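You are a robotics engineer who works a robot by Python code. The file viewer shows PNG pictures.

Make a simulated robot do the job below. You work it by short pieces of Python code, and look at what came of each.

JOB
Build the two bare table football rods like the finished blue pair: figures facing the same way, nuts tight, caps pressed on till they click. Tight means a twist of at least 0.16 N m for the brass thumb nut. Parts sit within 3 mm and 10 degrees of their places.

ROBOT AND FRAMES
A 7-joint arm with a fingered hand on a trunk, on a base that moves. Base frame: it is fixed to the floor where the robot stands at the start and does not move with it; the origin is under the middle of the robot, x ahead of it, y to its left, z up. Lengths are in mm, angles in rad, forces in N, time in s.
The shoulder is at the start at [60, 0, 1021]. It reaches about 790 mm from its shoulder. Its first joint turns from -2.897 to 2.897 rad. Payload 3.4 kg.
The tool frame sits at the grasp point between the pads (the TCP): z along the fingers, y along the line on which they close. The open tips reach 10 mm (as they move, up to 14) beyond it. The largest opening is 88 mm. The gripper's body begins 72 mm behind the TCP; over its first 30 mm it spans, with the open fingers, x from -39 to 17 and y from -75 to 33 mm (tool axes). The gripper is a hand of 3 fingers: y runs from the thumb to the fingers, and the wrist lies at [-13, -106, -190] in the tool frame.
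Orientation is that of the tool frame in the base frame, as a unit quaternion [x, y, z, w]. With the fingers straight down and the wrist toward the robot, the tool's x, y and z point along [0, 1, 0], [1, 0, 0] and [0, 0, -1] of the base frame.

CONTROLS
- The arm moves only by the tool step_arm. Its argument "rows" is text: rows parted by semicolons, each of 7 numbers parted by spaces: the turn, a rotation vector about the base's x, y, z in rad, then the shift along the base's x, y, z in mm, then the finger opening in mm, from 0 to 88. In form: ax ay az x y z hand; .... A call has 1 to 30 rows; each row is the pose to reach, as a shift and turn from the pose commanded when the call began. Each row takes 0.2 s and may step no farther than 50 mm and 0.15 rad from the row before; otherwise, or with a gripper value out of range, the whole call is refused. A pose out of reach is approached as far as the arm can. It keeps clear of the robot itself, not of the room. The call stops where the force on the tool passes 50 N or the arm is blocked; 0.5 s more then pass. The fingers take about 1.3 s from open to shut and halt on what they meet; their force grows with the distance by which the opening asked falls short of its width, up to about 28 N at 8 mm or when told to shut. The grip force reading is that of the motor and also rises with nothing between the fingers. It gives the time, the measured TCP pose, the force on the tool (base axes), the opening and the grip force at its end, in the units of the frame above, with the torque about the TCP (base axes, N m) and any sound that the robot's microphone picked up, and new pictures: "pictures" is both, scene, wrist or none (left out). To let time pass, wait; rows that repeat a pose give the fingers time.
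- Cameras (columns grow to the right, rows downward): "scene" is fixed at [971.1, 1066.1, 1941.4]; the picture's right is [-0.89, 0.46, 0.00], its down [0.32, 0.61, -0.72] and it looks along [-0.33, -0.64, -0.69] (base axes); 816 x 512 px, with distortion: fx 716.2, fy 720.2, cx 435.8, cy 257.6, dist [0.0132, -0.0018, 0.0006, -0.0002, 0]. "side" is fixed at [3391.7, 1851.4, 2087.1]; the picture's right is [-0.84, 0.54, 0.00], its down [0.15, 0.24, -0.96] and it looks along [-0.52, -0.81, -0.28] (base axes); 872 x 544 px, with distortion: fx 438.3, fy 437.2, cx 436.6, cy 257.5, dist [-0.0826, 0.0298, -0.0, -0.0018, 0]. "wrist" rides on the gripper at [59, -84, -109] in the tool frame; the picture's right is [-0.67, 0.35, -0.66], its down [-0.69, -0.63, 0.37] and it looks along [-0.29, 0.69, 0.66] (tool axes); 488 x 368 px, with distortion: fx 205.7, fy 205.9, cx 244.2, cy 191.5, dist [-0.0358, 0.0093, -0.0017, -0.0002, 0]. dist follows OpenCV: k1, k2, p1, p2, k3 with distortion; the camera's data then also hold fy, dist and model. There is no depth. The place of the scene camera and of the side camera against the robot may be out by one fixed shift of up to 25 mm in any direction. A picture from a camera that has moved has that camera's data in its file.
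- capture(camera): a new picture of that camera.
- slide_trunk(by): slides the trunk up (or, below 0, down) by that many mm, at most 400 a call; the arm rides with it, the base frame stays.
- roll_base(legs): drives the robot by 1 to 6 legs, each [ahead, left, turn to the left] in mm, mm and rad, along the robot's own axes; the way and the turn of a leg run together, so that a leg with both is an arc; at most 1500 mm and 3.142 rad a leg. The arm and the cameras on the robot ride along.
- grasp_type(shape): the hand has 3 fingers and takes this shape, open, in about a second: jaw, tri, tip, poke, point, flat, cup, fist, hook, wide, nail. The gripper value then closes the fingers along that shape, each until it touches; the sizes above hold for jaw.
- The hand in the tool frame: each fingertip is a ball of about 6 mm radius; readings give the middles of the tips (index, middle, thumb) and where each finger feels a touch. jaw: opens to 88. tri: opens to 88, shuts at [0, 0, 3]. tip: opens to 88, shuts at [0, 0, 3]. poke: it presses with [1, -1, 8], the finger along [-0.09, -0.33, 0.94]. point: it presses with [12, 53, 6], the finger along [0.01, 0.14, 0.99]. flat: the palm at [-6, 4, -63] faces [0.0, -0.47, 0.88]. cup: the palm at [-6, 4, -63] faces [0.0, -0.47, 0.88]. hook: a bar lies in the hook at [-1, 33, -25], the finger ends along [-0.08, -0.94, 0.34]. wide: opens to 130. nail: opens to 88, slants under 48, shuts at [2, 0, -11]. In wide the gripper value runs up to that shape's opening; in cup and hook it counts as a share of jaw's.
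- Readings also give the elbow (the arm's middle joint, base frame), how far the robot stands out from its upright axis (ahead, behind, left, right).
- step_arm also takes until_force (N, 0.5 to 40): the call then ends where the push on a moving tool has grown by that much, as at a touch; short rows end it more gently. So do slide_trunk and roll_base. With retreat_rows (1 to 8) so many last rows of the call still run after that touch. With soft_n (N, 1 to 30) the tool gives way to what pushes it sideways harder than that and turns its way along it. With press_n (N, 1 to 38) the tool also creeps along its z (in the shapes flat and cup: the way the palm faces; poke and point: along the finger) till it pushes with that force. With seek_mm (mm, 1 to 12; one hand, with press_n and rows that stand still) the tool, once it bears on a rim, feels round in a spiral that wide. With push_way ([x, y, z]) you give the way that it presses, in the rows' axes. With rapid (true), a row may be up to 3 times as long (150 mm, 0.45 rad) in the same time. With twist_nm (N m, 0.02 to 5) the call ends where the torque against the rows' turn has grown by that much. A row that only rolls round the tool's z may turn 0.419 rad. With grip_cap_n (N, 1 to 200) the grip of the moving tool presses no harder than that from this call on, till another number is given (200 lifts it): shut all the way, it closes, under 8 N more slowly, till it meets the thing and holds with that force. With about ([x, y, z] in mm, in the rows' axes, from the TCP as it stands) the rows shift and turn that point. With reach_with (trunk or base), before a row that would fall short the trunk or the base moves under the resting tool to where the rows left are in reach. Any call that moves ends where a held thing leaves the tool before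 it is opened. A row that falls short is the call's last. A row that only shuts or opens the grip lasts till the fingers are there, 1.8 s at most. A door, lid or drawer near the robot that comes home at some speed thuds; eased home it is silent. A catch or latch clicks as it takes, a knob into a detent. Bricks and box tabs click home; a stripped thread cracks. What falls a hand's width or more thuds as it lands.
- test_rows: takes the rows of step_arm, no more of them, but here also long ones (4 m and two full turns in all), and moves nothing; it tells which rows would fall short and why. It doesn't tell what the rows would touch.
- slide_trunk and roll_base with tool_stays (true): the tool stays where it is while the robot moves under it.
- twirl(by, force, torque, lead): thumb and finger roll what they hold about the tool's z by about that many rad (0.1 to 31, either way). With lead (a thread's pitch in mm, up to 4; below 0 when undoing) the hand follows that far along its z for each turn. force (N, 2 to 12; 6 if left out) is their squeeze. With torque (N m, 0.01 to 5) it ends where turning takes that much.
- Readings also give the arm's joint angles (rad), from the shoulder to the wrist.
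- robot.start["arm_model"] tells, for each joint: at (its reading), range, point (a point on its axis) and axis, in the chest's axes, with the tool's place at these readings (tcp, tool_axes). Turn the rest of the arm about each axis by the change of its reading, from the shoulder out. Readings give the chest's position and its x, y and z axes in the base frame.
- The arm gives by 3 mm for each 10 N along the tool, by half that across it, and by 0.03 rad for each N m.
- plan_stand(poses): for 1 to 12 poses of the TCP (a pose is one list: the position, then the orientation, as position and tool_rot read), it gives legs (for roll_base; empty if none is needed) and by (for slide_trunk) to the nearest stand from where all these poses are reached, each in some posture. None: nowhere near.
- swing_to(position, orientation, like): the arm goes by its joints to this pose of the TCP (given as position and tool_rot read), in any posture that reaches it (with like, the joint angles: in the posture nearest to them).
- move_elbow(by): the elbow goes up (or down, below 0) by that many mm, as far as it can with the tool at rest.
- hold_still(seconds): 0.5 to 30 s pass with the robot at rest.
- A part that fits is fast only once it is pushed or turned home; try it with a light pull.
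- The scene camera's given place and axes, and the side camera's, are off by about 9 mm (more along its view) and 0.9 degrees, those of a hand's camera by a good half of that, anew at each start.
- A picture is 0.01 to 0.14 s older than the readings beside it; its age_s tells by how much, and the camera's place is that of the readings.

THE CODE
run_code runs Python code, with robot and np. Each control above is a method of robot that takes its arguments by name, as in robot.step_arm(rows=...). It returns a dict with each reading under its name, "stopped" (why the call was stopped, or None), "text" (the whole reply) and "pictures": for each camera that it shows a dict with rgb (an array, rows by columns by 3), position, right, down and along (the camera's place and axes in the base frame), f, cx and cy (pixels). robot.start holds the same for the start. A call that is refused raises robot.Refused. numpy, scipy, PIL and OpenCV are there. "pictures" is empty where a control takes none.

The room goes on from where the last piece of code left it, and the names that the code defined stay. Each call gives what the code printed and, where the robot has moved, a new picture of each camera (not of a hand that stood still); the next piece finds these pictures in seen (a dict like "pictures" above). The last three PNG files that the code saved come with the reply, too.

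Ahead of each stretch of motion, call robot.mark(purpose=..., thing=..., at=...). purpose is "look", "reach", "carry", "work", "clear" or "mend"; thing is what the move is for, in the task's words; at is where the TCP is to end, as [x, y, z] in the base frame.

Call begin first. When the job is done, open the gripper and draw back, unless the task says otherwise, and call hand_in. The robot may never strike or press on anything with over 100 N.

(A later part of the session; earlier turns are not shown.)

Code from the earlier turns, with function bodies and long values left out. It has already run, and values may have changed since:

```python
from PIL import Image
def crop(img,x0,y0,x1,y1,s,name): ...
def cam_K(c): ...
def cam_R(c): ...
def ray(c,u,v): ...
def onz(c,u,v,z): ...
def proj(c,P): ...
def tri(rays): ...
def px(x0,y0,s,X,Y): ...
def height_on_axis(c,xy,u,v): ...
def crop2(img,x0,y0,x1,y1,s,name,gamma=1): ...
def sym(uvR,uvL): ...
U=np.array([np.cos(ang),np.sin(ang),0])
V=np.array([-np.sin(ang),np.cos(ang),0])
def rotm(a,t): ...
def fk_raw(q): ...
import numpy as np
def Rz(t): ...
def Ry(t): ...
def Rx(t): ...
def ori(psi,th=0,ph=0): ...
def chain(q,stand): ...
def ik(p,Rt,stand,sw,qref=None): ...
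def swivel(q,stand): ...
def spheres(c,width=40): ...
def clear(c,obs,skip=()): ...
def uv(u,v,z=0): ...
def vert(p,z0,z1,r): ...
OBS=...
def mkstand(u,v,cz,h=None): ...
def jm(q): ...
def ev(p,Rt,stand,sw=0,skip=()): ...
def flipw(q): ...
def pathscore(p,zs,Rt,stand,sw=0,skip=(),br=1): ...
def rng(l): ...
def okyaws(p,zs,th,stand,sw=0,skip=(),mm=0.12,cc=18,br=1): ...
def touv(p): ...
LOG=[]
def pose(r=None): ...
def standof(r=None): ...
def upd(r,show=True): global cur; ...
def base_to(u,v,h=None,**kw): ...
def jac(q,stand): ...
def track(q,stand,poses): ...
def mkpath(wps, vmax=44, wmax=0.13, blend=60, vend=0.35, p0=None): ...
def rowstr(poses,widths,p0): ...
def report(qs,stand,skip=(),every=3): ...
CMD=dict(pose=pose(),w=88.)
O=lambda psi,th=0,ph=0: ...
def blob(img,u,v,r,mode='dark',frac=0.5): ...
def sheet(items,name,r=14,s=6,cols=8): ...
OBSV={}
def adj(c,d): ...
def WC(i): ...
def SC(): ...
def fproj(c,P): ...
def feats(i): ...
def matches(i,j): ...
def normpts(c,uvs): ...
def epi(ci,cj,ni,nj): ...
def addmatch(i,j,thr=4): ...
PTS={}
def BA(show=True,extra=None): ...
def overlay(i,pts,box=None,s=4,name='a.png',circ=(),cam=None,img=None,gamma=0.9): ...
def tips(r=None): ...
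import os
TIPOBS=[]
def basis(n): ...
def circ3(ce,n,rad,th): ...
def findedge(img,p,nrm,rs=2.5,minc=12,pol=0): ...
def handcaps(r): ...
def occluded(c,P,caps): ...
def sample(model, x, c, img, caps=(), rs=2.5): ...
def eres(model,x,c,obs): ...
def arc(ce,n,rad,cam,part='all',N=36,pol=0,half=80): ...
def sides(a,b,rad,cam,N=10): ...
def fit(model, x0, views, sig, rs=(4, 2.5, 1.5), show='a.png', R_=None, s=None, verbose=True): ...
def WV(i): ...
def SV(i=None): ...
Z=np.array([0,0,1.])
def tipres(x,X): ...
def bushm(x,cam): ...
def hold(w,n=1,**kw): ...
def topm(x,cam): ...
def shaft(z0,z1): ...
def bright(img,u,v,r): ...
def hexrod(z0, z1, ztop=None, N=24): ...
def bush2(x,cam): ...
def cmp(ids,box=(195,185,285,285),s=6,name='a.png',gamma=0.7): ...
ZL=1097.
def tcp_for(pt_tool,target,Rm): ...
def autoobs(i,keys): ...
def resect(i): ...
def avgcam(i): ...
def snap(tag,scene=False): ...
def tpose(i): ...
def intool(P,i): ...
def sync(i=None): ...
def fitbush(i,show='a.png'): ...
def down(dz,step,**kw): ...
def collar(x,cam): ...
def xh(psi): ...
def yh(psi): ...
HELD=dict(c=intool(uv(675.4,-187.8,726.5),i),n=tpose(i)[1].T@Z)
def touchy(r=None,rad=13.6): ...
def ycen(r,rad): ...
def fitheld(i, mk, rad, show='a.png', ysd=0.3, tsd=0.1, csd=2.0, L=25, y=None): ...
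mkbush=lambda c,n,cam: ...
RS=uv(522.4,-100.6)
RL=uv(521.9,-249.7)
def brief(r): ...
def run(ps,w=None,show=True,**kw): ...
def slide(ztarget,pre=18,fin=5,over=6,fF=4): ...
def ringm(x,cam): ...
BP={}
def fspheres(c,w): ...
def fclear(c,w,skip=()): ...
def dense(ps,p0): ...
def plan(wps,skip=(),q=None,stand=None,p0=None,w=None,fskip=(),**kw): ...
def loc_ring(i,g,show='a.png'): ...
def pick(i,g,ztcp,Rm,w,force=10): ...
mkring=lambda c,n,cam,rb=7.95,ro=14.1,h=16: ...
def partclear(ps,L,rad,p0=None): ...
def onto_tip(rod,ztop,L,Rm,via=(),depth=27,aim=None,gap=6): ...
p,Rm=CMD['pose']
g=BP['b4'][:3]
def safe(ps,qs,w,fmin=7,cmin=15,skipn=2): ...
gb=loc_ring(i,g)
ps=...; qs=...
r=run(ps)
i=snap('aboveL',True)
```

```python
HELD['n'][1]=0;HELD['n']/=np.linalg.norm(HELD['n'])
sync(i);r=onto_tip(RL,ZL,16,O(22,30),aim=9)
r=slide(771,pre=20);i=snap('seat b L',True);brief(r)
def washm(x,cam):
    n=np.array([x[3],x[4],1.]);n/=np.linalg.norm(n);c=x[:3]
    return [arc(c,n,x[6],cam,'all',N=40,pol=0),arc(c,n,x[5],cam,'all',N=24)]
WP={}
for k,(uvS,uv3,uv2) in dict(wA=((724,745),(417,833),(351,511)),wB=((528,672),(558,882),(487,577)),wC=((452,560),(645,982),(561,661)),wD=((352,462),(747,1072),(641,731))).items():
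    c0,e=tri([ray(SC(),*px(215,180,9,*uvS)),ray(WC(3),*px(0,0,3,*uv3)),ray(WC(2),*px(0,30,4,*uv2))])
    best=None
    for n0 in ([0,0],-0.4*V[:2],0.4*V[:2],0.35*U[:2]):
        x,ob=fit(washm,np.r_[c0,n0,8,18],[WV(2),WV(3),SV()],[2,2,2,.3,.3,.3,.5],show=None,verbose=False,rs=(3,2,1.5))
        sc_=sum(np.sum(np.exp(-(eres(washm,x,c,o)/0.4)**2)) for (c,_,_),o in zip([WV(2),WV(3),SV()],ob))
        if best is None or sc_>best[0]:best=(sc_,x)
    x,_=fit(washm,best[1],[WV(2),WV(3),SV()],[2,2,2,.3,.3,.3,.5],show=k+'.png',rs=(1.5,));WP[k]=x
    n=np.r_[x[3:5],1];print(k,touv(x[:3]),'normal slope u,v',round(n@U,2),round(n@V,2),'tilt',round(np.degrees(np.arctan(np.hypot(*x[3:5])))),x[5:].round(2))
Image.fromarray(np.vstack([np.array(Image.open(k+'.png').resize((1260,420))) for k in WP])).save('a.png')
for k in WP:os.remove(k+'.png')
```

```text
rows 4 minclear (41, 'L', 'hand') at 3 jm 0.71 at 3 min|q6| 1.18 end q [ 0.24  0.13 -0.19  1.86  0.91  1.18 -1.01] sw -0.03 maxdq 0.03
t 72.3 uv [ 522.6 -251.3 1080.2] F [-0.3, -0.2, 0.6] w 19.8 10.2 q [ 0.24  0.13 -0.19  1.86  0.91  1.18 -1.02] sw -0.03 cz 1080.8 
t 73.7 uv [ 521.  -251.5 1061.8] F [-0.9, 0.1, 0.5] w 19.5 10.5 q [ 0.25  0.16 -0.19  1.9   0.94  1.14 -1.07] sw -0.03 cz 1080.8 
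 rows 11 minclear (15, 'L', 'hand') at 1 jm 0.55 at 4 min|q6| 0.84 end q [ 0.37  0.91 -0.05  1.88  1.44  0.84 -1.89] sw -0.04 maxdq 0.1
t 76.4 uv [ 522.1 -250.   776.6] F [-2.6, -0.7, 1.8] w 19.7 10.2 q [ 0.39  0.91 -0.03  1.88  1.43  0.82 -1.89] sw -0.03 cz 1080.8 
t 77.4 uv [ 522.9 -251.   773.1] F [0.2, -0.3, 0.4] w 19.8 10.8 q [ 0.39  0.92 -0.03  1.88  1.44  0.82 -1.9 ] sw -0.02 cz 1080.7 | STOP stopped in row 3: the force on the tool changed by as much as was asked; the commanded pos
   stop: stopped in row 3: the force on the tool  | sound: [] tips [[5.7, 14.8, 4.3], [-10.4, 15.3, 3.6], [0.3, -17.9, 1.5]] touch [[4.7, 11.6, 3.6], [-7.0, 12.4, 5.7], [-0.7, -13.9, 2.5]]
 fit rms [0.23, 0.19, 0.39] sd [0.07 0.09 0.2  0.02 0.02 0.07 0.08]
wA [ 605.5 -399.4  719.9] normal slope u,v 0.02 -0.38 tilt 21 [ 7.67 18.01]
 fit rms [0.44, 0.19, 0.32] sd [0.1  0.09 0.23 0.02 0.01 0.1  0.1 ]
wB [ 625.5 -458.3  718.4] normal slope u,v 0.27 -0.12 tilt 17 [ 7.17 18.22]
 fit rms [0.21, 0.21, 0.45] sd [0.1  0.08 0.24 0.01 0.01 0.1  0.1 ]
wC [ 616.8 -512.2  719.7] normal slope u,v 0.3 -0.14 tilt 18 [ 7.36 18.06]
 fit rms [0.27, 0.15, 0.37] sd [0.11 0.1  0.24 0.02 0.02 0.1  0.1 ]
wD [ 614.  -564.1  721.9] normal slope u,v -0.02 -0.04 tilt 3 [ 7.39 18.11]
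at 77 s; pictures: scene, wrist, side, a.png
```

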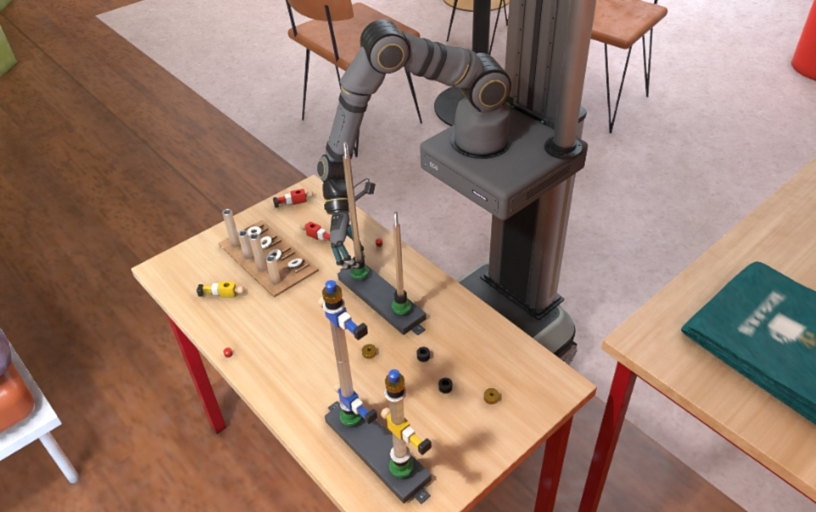

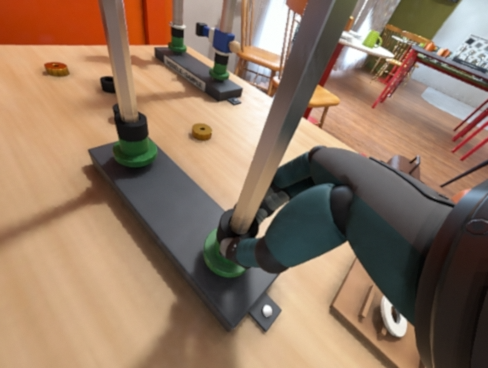

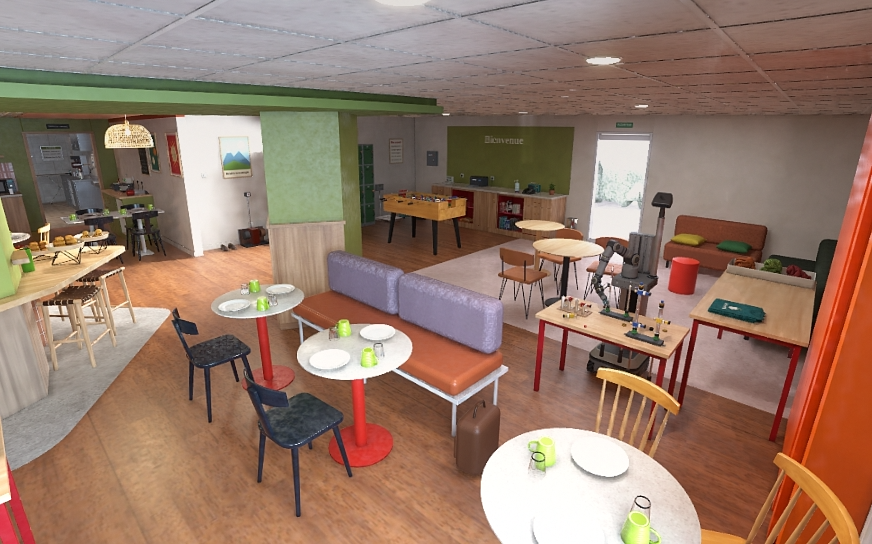

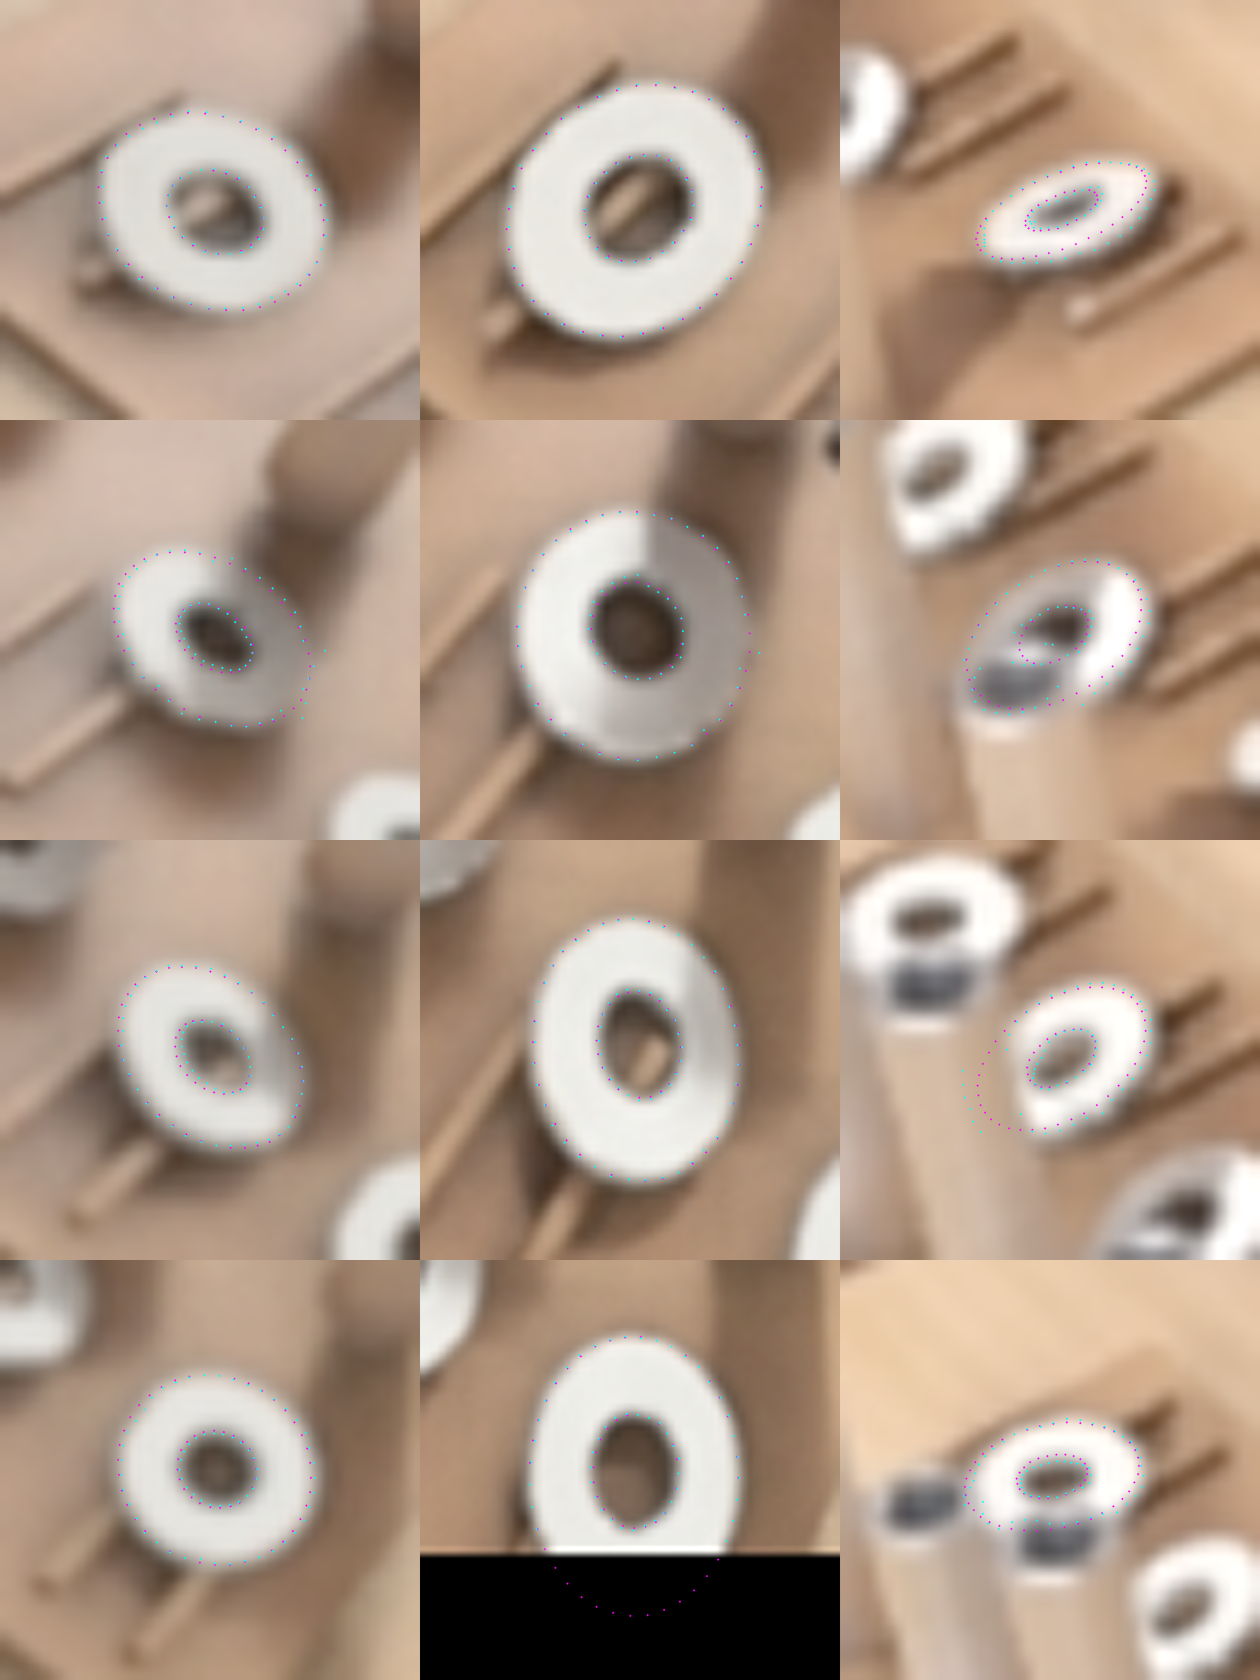

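```python
OBS['Lstack']=vert(RL,735,760,15)
for nm,a3,a2,aS in [('A1 near',(331,847),(259,506),(848,757)),('A1 far',(409,782),(339,468),(727,818)),('A2 near',(367,877),(301,535),(803,720)),('B1 near',(439,943),(376,601),(718,648)),('B1 far',(512,860),(445,562),(600,712)),('B2 near',(478,977),(412,631),(680,610)),('C1 near',(557,1047),(482,688),(597,540)),('C2 near',(599,1078),(517,715),(556,508)),('D1 near',None,(581,768),(478,438)),('D2 near',None,(613,793),(440,403)),
   ('tray c1',(270,836),(188,485),(932,803)),('tray c2',None,(630,836),(425,358))]:
    rs=[ray(WC(2),*px(0,30,4,*a2)),ray(SC(),*px(215,180,9,*aS))]+([ray(WC(3),*px(0,0,3,*a3))] if a3 else [])
    p,e=tri(rs);print(nm,touv(p),np.round(e,1))
crop2(LOG[i]['w']['rgb'],325,255,425,368,9,'a.png',0.8)
crop2(LOG[3]['w']['rgb'],85,240,285,368,7,'b.png',0.9)
```

```text
A1 near [ 581.3 -376.   714.3] [0.6 1.4 0.9]
A1 far [ 618.5 -378.6  715.4] [1.2 1.1 0.3]
A2 near [ 582.  -395.6  715.4] [1.1 1.6 0.9]
B1 near [ 581.2 -435.7  714.5] [0.8 1.2 0.4]
B1 far [ 619.4 -437.7  713.8] [2.1 1.6 2.1]
B2 near [ 580.6 -455.7  715. ] [0.9 1.9 1. ]
C1 near [ 580.3 -495.6  715.1] [0.9 1.6 1.1]
C2 near [ 581.  -515.4  714.7] [0.9 1.9 1.1]
D1 near [ 579.8 -554.3  715.6] [1.3 1.3]
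D2 near [ 579.6 -574.1  716.3] [1.5 1.5]
tray c1 [ 571.6 -352.4  707.1] [0.8 1.2 0.7]
tray c2 [ 569.7 -595.6  713.7] [0.4 0.4]
at 77 s; pictures: a.png, b.png
```

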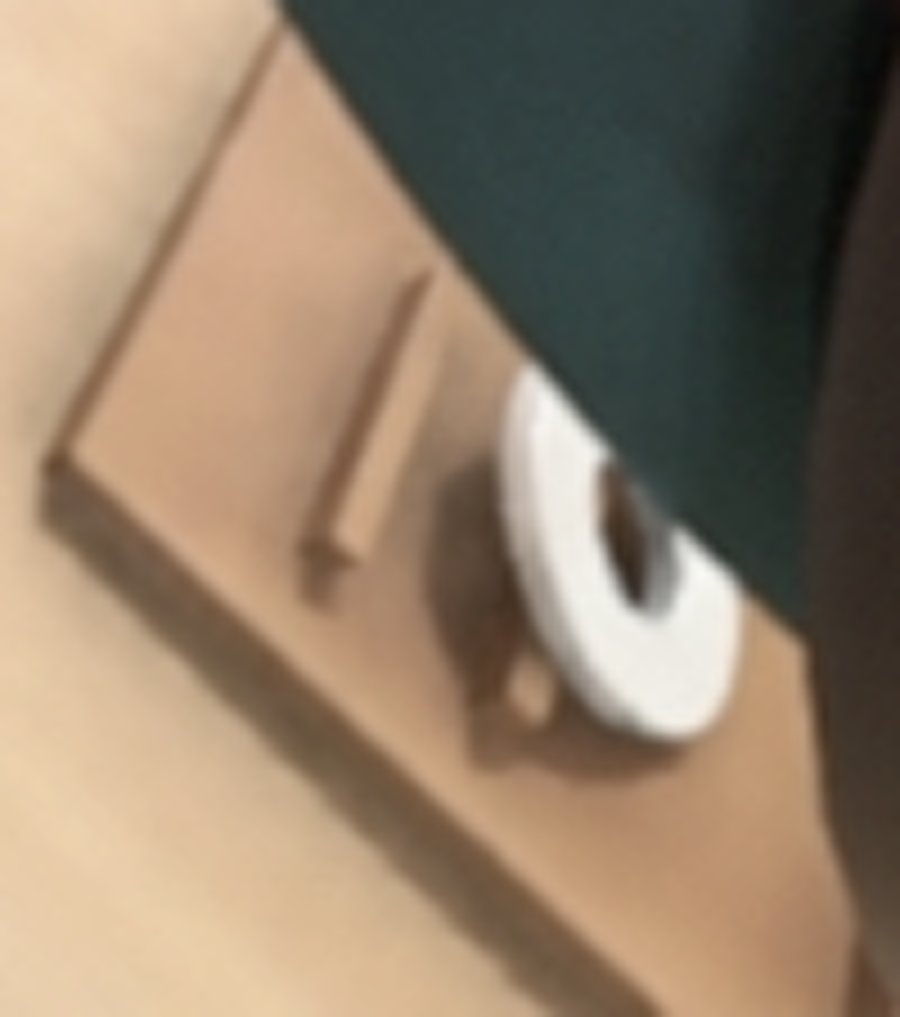

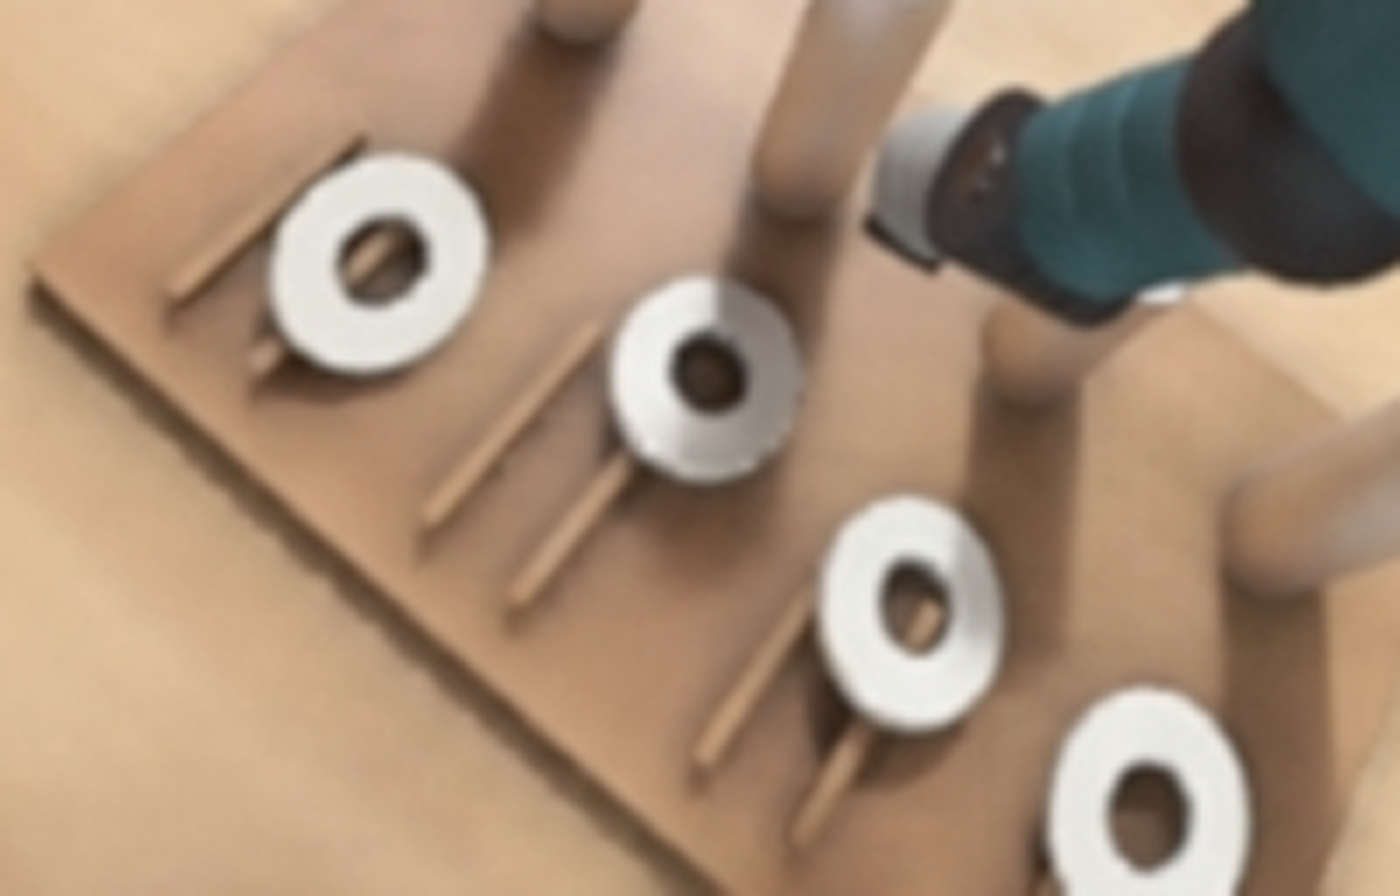

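```python
def Rw(n,psi,th):
    n=np.array(n,float)/np.linalg.norm(n);y=yh(psi);y=y-Z*(y@n)/n[2];y/=np.linalg.norm(y);x_=np.cross(n,y);th=np.radians(th)
    return np.array([np.cos(th)*x_+np.sin(th)*n,y,np.sin(th)*x_-np.cos(th)*n]).T
def wn(x):n=np.r_[x[3:5],1];return n/np.linalg.norm(n)
sync(i);p,Rm=CMD['pose'];nA=wn(WP['wA']);cA=WP['wA'][:3]-2.2*nA
for psi,th in [(-22,15),(-22,22),(-30,20)]:
    Rg=Rw(nA,psi,th);g=cA-Rg@[0,0,3]
    ps,qs=plan([(p-48*xh(22)+[0,0,14],O(18,32)),(g+nA*55-15*U,Rg),(g+nA*28,Rg)],w=50,blend=30)
    ps2,qs2=plan([(g,Rg)],q=qs[-1],p0=ps[-1],w=48)
```

```text
rows 9 minclear (33, 'tB', 'hand') at 8 jm 0.74 at 0 min|q6| 0.66 end q [ 0.5   1.13 -0.14  1.5   1.59  0.66 -1.3 ] sw -0.14 maxdq 0.1
   fingers (1, 'tB') at 8 [21, 45, 60, 42, 35, 30, 16, 5, 1]
 rows 2 minclear (33, 'tB', 'hand') at 0 jm 0.86 at 1 min|q6| 0.64 end q [ 0.5   1.2  -0.11  1.47  1.65  0.64 -1.38] sw -0.11 maxdq 0.03
   fingers (3, 'tB') at 0 [5, 8]
 rows 9 minclear (39, 'L', 'hand') at 0 jm 0.74 at 0 min|q6| 0.76 end q [ 0.56  1.18 -0.12  1.45  1.6   0.76 -1.28] sw -0.12 maxdq 0.1
   fingers (1, 'tB') at 8 [21, 46, 60, 42, 35, 31, 16, 7, 1]
 rows 2 minclear (37, 'tB', 'hand') at 0 jm 0.81 at 1 min|q6| 0.74 end q [ 0.56  1.25 -0.09  1.42  1.65  0.74 -1.34] sw -0.1 maxdq 0.03
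   fingers (2, 'tB') at 0 [5, 7]
 rows 10 minclear (40, 'L', 'hand') at 0 jm 0.74 at 0 min|q6| 0.62 end q [ 0.51  1.11 -0.11  1.55  1.69  0.62 -1.26] sw -0.11 maxdq 0.1
   fingers (2, 'tB') at 9 [21, 45, 58, 48, 39, 33, 29, 18, 9, 2]
 rows 2 minclear (40, 'tB', 'hand') at 0 jm 0.88 at 1 min|q6| 0.6 end q [ 0.52  1.18 -0.09  1.52  1.76  0.6  -1.34] sw -0.09 maxdq 0.03
   fingers (3, 'tB') at 0 [4, 6]
at 77 s; pictures: none, as the robot has not moved
```

```python
nD=Z.copy();cD=np.r_[WP['wD'][:2],718.7]
for psi,th in [(-45,30),(-55,30),(-62,30)]:
    Rg=Rw(nD,psi,th);g=cD-Rg@[0,0,3]
    ps,qs=plan([(p-48*xh(22)+[0,0,14],O(18,32)),(uv(560,-500,795),O(-30,30)),(g+Z*55-10*U,Rg),(g+Z*26,Rg)],w=50,blend=40)
    ps2,qs2=plan([(g,Rg)],q=qs[-1],p0=ps[-1],w=48)
    ps3,qs3=plan([(g+Z*60,Rg),(uv(545,-340,1100),O(5,30)),(RL+[0,0,1125],O(15,30))],q=qs2[-1],p0=ps2[-1],w=30)
```

```text
rows 12 minclear (39, 'L', 'hand') at 0 jm 0.74 at 0 min|q6| 0.49 end q [ 0.67  1.23 -0.15  1.3   1.87  0.49 -1.42] sw -0.15 maxdq 0.14
   fingers (13, 'Lstack') at 0 [21, 49, 65, 59, 56, 51, 59, 54, 36, 23, 20, 16]
 rows 2 minclear (54, 'tD', 'hand') at 0 jm 0.75 at 1 min|q6| 0.49 end q [ 0.68  1.31 -0.14  1.23  1.91  0.49 -1.46] sw -0.15 maxdq 0.03
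   fingers (16, 'tD') at 0 [16, 16]
 rows 14 minclear (54, 'tD', 'hand') at 0 jm 0.72 at 13 min|q6| 0.49 end q [ 0.26  0.02 -0.16  1.85  0.86  1.15 -0.82] sw -0.0 maxdq 0.14
   fingers (15, 'tD') at 2 [18, 16, 27, 58, 97, 121, 151, 144, 121, 97, 68, 36, 23, 20]
 rows 14 minclear (38, 'L', 'hand') at 0 jm 0.64 at 13 min|q6| 0.4 end q [ 0.62  1.18 -0.14  1.4   2.23  0.4  -1.61] sw -0.14 maxdq 0.12
   fingers (13, 'Lstack') at 0 [20, 47, 67, 59, 58, 52, 55, 57, 52, 38, 31, 29, 26, 22]
 rows 2 minclear (58, 'tD', 'hand') at 0 jm 0.59 at 1 min|q6| 0.41 end q [ 0.61  1.27 -0.15  1.33  2.27  0.41 -1.64] sw -0.16 maxdq 0.03
   fingers (22, 'tD') at 0 [22, 22]
 rows 14 minclear (58, 'tD', 'hand') at 0 jm 0.64 at 0 min|q6| 0.38 end q [ 0.39  0.02 -0.03  1.85  0.86  1.15 -0.82] sw -0.0 maxdq 0.2
   fingers (19, 'tD') at 2 [22, 20, 29, 60, 98, 122, 152, 143, 120, 96, 68, 36, 23, 20]
 rows 14 minclear (40, 'L', 'hand') at 0 jm 0.37 at 13 min|q6| 0.36 end q [ 0.54  1.17 -0.2   1.45  2.5   0.36 -1.72] sw -0.2 maxdq 0.18
   fingers (14, 'Lstack') at 0 [21, 51, 64, 60, 55, 51, 61, 55, 45, 37, 33, 33, 31, 27]
 rows 2 minclear (60, 'tD', 'hand') at 0 jm 0.32 at 1 min|q6| 0.38 end q [ 0.53  1.26 -0.21  1.39  2.54  0.38 -1.73] sw -0.22 maxdq 0.03
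   fingers (26, 'tD') at 0 [26, 26]
 rows 14 minclear (60, 'tD', 'hand') at 0 jm 0.36 at 0 min|q6| 0.34 end q [ 0.51  0.02  0.1   1.85  0.85  1.15 -0.82] sw 0.0 maxdq 0.29
   fingers (20, 'L') at 13 [26, 24, 30, 62, 98, 122, 152, 143, 119, 96, 68, 36, 23, 20]
at 77 s; pictures: none, as the robot has not moved
```

```python
Rg=Rw(nD,-55,30);g=cD-Rg@[0,0,3]
ps,qs=plan([(p-48*xh(22)+[0,0,14],O(18,32)),(uv(560,-500,795),O(-30,30)),(g+Z*50-14*xh(-55),Rg)],w=60,blend=40)
safe(ps,qs,50)
robot.mark(purpose='clear',thing='black bumper',at=list(p-48*xh(22)+[0,0,14]))
r=hold(44)
robot.mark(purpose='reach',thing='white washer',at=list(g))
r=run(ps,w=list(np.clip(np.linspace(30,80,len(ps)),44,80)))
r=upd(robot.grasp_type(shape='tip'));print(r['fingertips'],r['width']);CMD['w']=88
i=snap('abovewD',True)
x,_=fit(washm,WP['wD'],[WV(i),WV(2),WV(3),SV()],[2,2,2,.3,.3,.3,.5],show='a.png');print(touv(x[:3]),x[3:].round(2),touv(tpose(i)[0]))
crop2(LOG[i]['s']['rgb'],225,150,325,270,7,'b.png',0.8)
```

```text
rows 13 minclear (38, 'L', 'hand') at 0 jm 0.72 at 12 min|q6| 0.4 end q [ 0.65  1.1  -0.14  1.47  2.14  0.4  -1.57] sw -0.14 maxdq 0.11
   fingers (18, 'Lstack') at 0 [24, 50, 63, 56, 54, 48, 54, 52, 45, 34, 30, 33, 37]
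t 78.8 uv [ 523.  -250.9  773.4] F [-0.2, 0.2, 0.1] w 43.4 0.0 q [ 0.39  0.92 -0.03  1.88  1.43  0.82 -1.9 ] sw -0.02 cz 1080.8 
t 81.9 uv [ 600.2 -572.2  772.8] F [-0.6, -0.2, -0.3] w 78.8 0.0 q [ 0.65  1.1  -0.15  1.47  2.14  0.41 -1.56] sw -0.14 cz 1080.4 
t 82.8 stop None uv [ 600.4 -572.1  773. ] F [-0.4, 0.1, 0.3] w 83.0 0.1 q [ 0.65  1.1  -0.15  1.47  2.15  0.41 -1.57] sw -0.14 cz 1080.3
[[0.3, 48.9, 1.7], [-7.2, -2.7, -38.5], [-0.1, -49.0, 0.8]] 83.0
 fit rms [1.29, 0.37, 0.23, 0.35] sd [0.1  0.1  0.25 0.02 0.02 0.09 0.1 ]
[ 613.9 -564.2  721.5] [ 0.01 -0.04  7.46 18.23] [ 600.8 -572.4  772.4]
at 83 s; pictures: scene, wrist, side, a.png, b.png
```

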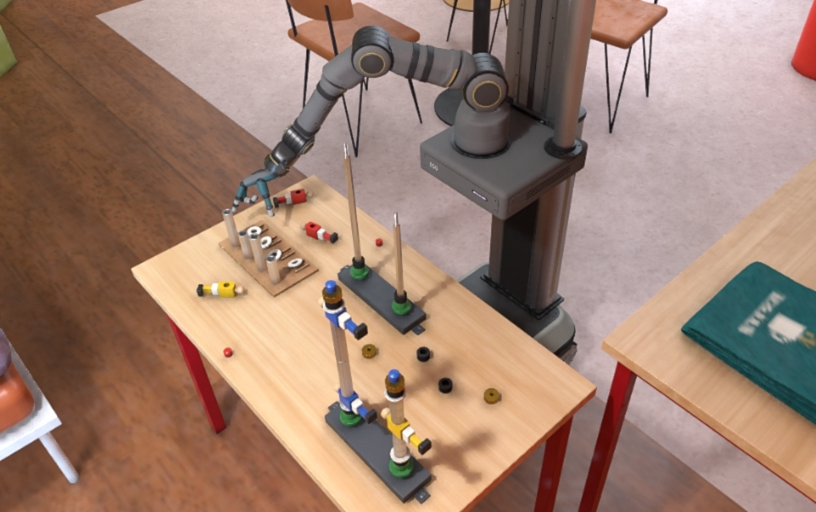

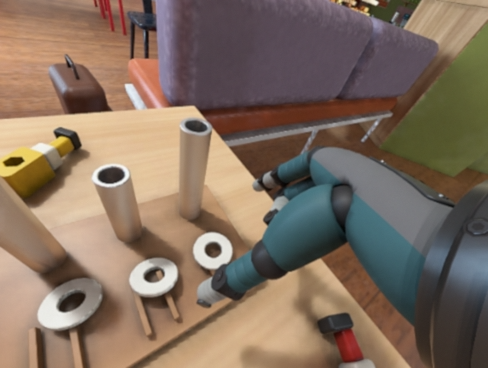

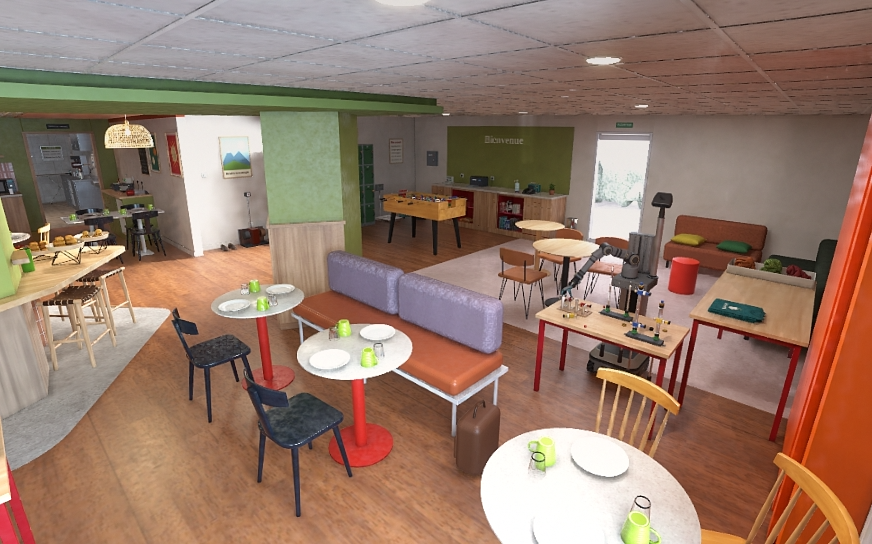

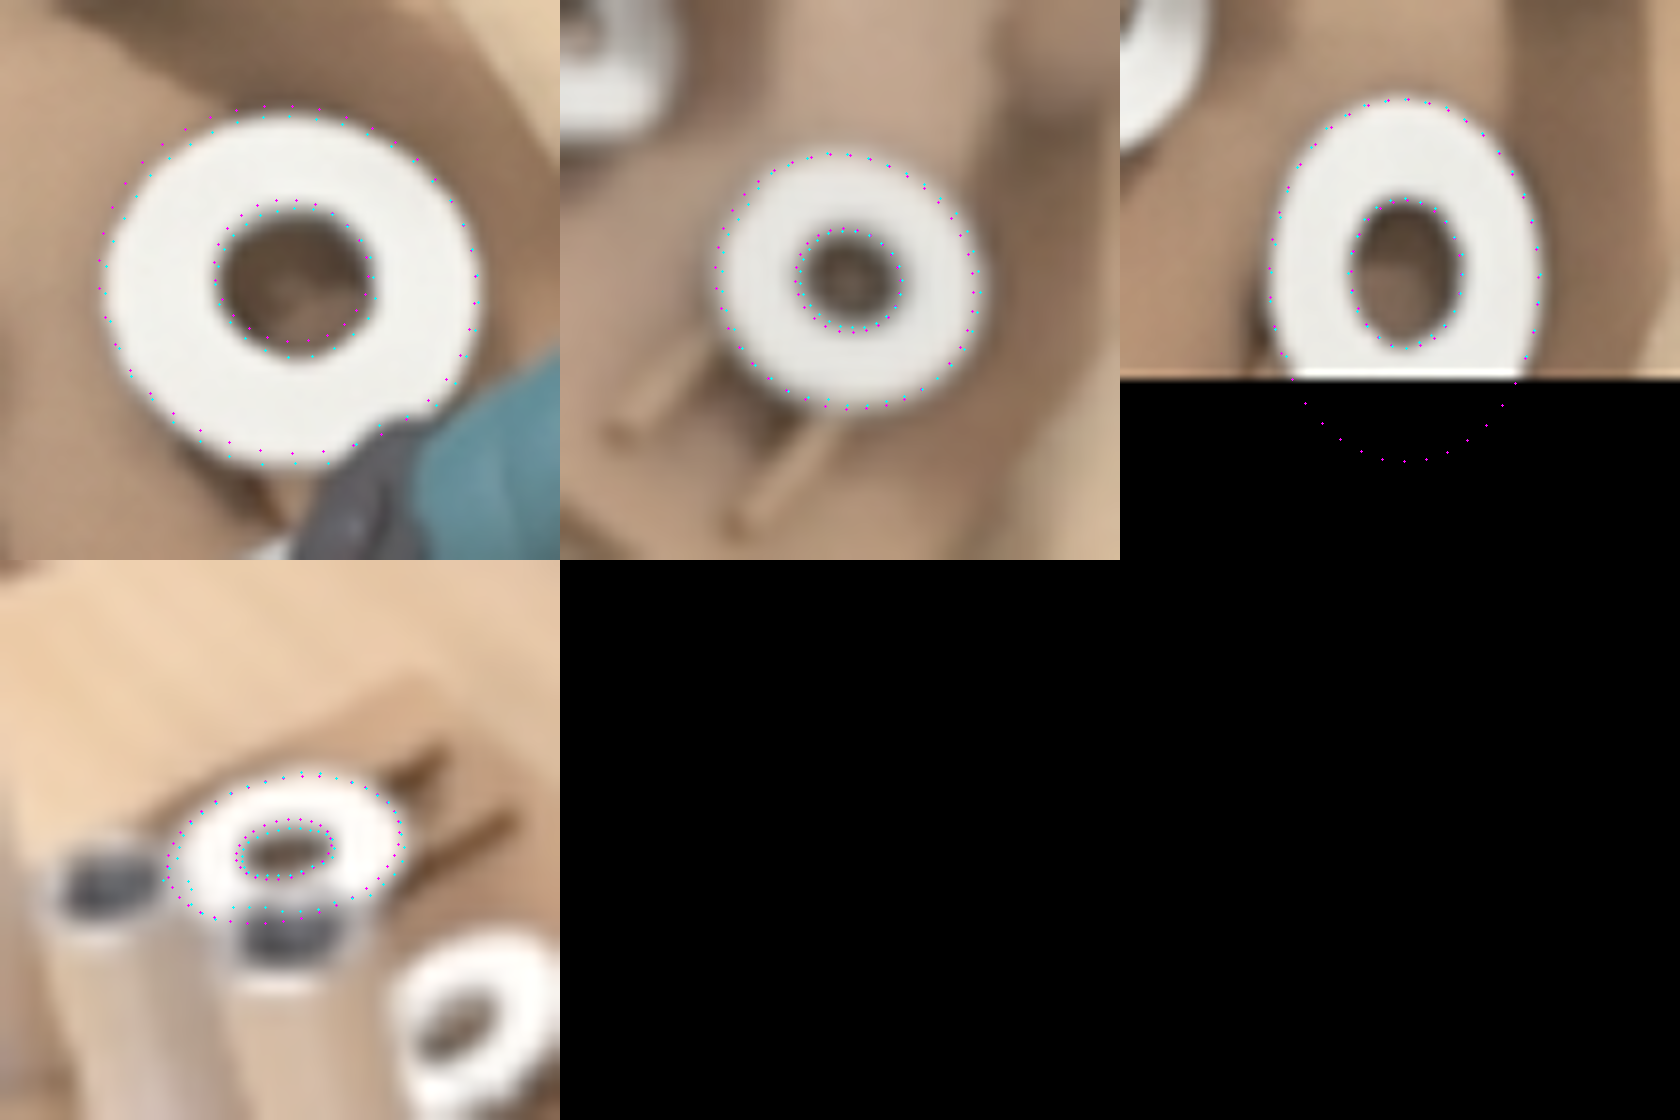

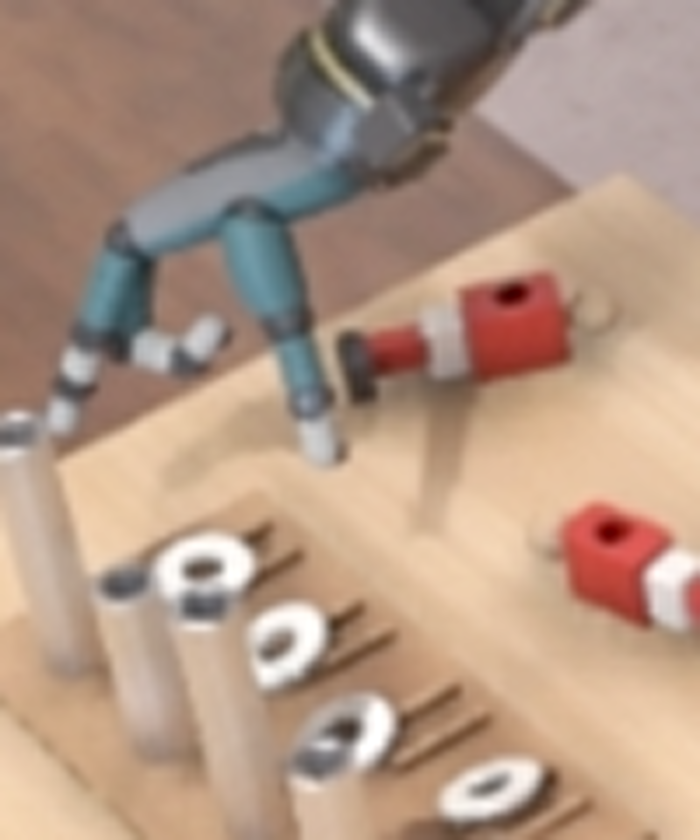

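```python
iw=i;print(iw)
def ellobs(v,c3,n,rads,cam=None,img=None):
    # image position of a circle's centre, from an edge fit in that one view
    view=SV() if v=='S' else WV(v);c=view[0];o=np.array(c['position']);d=(c3-o)/np.linalg.norm(c3-o);e1,e2,_=basis(d)
    m=lambda x,cam:[arc(c3+x[0]*e1+x[1]*e2,n,r_+x[2+k],cam,N=32) for k,r_ in enumerate(rads)]
    x,_=fit(m,np.zeros(2+len(rads)),[view],[3,3]+[0.5]*len(rads),show=None,verbose=False,rs=(3,2,1.5));return fproj(c,c3+x[0]*e1+x[1]*e2)[0]
for k in ['wA','wB','wC','wD']:
    for v in [2,3,iw]+(['S'] if k in('wA',) else []):
        if v==iw and k=='wA':continue
        OBSV[(v,k)]=ellobs(v,WP[k][:3],wn(WP[k]),[7.5,18.1])
for k in ['tC','tD']:OBSV[(iw,k)]=ellobs(iw,PTS[k],Z,[8.2,11])
OBSV[(iw,'y')]=blob(LOG[iw]['w']['rgb'],13,161,12)[0]
for v in (13,14):
    OBSV[(v,'n1')]=blob(LOG[v]['w']['rgb'],*fproj(WC(v),PTS['n1'])[0],7)[0]
OBSV[(13,'g1')]=ellobs(13,PTS['g1'],Z,[8.05])
i25=[k for k,l in enumerate(LOG) if l['tag']=='aboveL'][-1]
for k in ['tA','tB']:OBSV[(i25,k)]=blob(LOG[i25]['w']['rgb'],*fproj(WC(i25),PTS[k])[0],7)[0]
OBSV[(i25,'y')]=blob(LOG[i25]['w']['rgb'],*fproj(WC(i25),PTS['y'])[0],5)[0];OBSV[(i25,'wA')]=ellobs(i25,WP['wA'][:3],wn(WP['wA']),[7.5,18.1])
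addmatch(3,iw);addmatch(2,iw)
TIPOBS=[(v,P,o,sg*1.5) for v,P,o,sg in TIPOBS]
BA(extra=tipres)
```

```text
26
3 26 40 20 -0.3 0.84
2 26 57 29 0.13 0.53
wrist [-0.75  0.28 -2.16] [-0.61  0.5  -0.25] sd [0.43 0.68 0.68] [0.05 0.05 0.05]
scene [-5.6 -0.  27.1] [-0.03  0.27  0.72]
{0: 0.14, 1: 0.12, 2: 0.07, 3: 0.11, 4: 0.2, 5: 0.13, 7: 0.24, 8: 0.11, 13: 0.07, 14: 0.05, 15: 0.2, 24: 0.11, 26: 0.07, 'S': 0.12}
Ltop [ 521.3 -249.  1096.5] [0.6 0.7 1.2]
Stop [ 522.5 -100.  1008.1] [0.7 0.9 1.1]
b1 [565.6  20.2 710.5] [0.8 1.  1.7]
b2 [435.8  -3.4 708.3] [0.8 0.7 1.3]
b3 [586.  109.4 707.6] [0.7 0.8 1.3]
b4 [451.5 221.  708.2] [1.  0.9 1.4]
cap1 [ 403.  -322.   707.7] [1.6 1.7 2.6]
cap2 [ 865.4 -280.   706.3] [1.1 1.  1.6]
g1 [ 674.8 -187.8  725.6] [0.5 0.5 1. ]
g2 [ 797.  -303.2  725.6] [0.6 0.5 1.1]
n1 [643.1 -71.4 711.7] [0.5 0.5 0.9]
r1 [ 500.5 -465.9  730.9] [0.5 0.5 1.1]
r2 [ 446.7 -602.   732.2] [0.6 0.7 1.8]
scrL [ 520.8 -307.4  706.1] [0.4 0.5 1.2]
tA [ 669.4 -386.2  782.8] [0.5 0.5 1. ]
tB [ 669.1 -446.1  812.6] [0.6 0.5 1.1]
tC [ 668.3 -506.   783.2] [0.7 0.4 1.1]
tD [ 667.8 -565.7  813.1] [0.7 0.5 1.1]
wA [ 604.2 -398.9  718.5] [0.5 0.5 1.2]
wB [ 624.4 -457.9  716.9] [0.6 0.6 1.7]
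wC [ 615.9 -512.   717.8] [0.7 0.4 2. ]
wD [ 613.1 -564.   719.3] [0.8 0.6 1.9]
y [ 768.4 -435.7  730.4] [0.6 0.5 1.1]
at 83 s; pictures: none, as the robot has not moved
```

```python
RL=uv(521.2,-249.8);RS=uv(521.7,-100.7);ZL=1096.;ZS=1007.5;ZT=701.
for k in ['tA','tB','tC','tD']:OBS[k]=vert(PTS[k],705,PTS[k][2]-6,11)
cD=PTS['wD']-[0,0,1.8];g=cD-Rg@[0,0,3];sync(iw)
ps=mkpath([(g+Z*22,Rg),(g,Rg)],vmax=20,blend=15,p0=CMD['pose']);print(len(ps))
r=run(ps,w=[max(44,w) for w in np.linspace(68,20,len(ps))]);i=snap('atwD');print(r['fingertips'],r.get('touch'),[touv(t) for t in tips()])
x,_=fit(washm,np.r_[PTS['wD'],0,0,7.7,18.1],[WV(i)],[2,2,.1,.03,.03,.3,.2],show='a.png');print(touv(x[:3]),x[3:].round(2),intool(x[:3]-[0,0,2],i).round(1))
```

```text
5
t 84.5 uv [ 614.  -565.   719.9] F [-0.8, 0.4, -0.3] w 42.8 0.0 q [ 0.6   1.28 -0.18  1.33  2.29  0.43 -1.64] sw -0.19 cz 1080.3 
[[-0.1, 26.1, 2.8], [-6.7, -3.0, -40.0], [0.3, -29.6, 3.2]] None [array([ 630. , -585.7,  717.5]), array([ 590.9, -577.2,  751.1]), array([ 598.7, -539.6,  717.2])]
 fit rms [0.2] sd [0.1  0.08 0.1  0.01 0.01 0.08 0.08]
[ 613.8 -564.1  719.3] [-0.   -0.    7.87 18.02] [ 0.4 -0.6  3.3]
at 84 s; pictures: scene, wrist, side, a.png
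```

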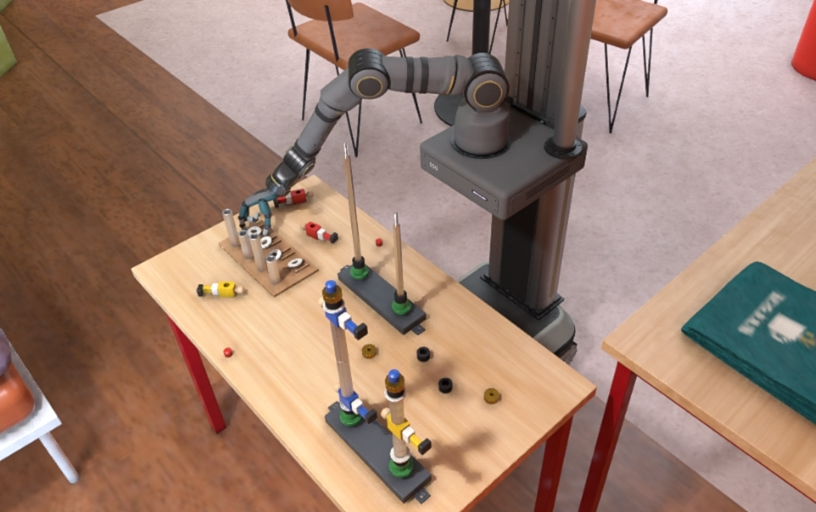

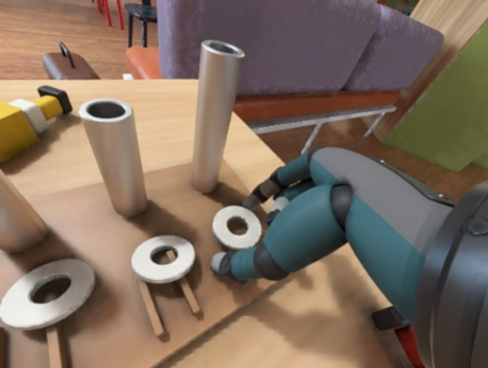

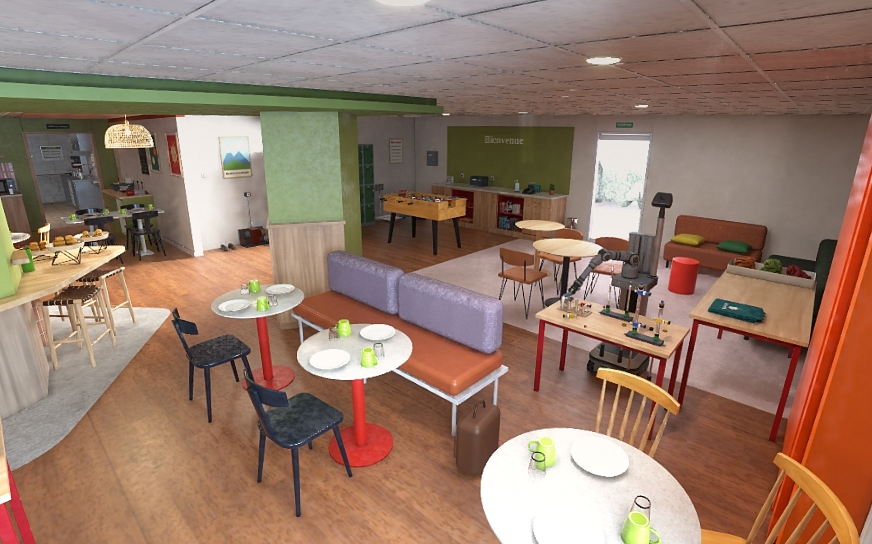

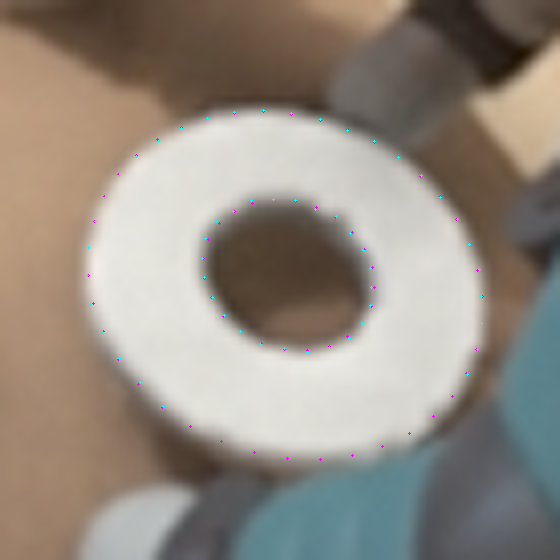

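```python
r=hold(0,grip_cap_n=7);print(r['fingertips'],r.get('touch'));j=snap('gripwD')
HELD.clear();HELD.update(c=intool(x[:3],i),n=tpose(i)[1].T@Z)
mkwash=lambda c,n,cam:[arc(c,n,18.02,cam,N=48),arc(c,n,7.87,cam,N=28)]
fitheld(j,mkwash,18,L=4)
```

```text
t 85.9 uv [ 614.1 -564.9  720. ] F [0.3, -0.3, 0.2] w 28.7 7.4 q [ 0.6   1.28 -0.18  1.33  2.29  0.43 -1.64] sw -0.19 cz 1080.3 
[[0.0, 19.1, 3.5], [-6.5, -2.4, -43.2], [-0.1, -21.6, 1.6]] [[0.3, 16.4, 4.2], None, [-0.3, -17.6, 2.1]]
Traceback (most recent call last):
  File "code63", line 5, in <module>
    fitheld(j,mkwash,18,L=4)
    ~~~~~~~^^^^^^^^^^^^^^^^^
  File "code44", line 12, in fitheld
    y0=ycen(LOG[i]['r'],rad) if y is None else y;c0=HELD['c'].copy();c0[1]=y0
       ~~~~^^^^^^^^^^^^^^^^^
  File "code44", line 6, in ycen
    t=np.array(r['touch']);f=t[t[:,1]>0];th=t[t[:,1]<0];sep=np.ptp(f[:,0])*np.cos(np.radians(33))/2 if len(f)>1 else 0
ValueError: setting an array element with a sequence. The requested array has an inhomogeneous shape after 1 dimensions. The detected shape was (3,) + inhomogeneous part.
at 86 s; pictures: scene, wrist, side
```

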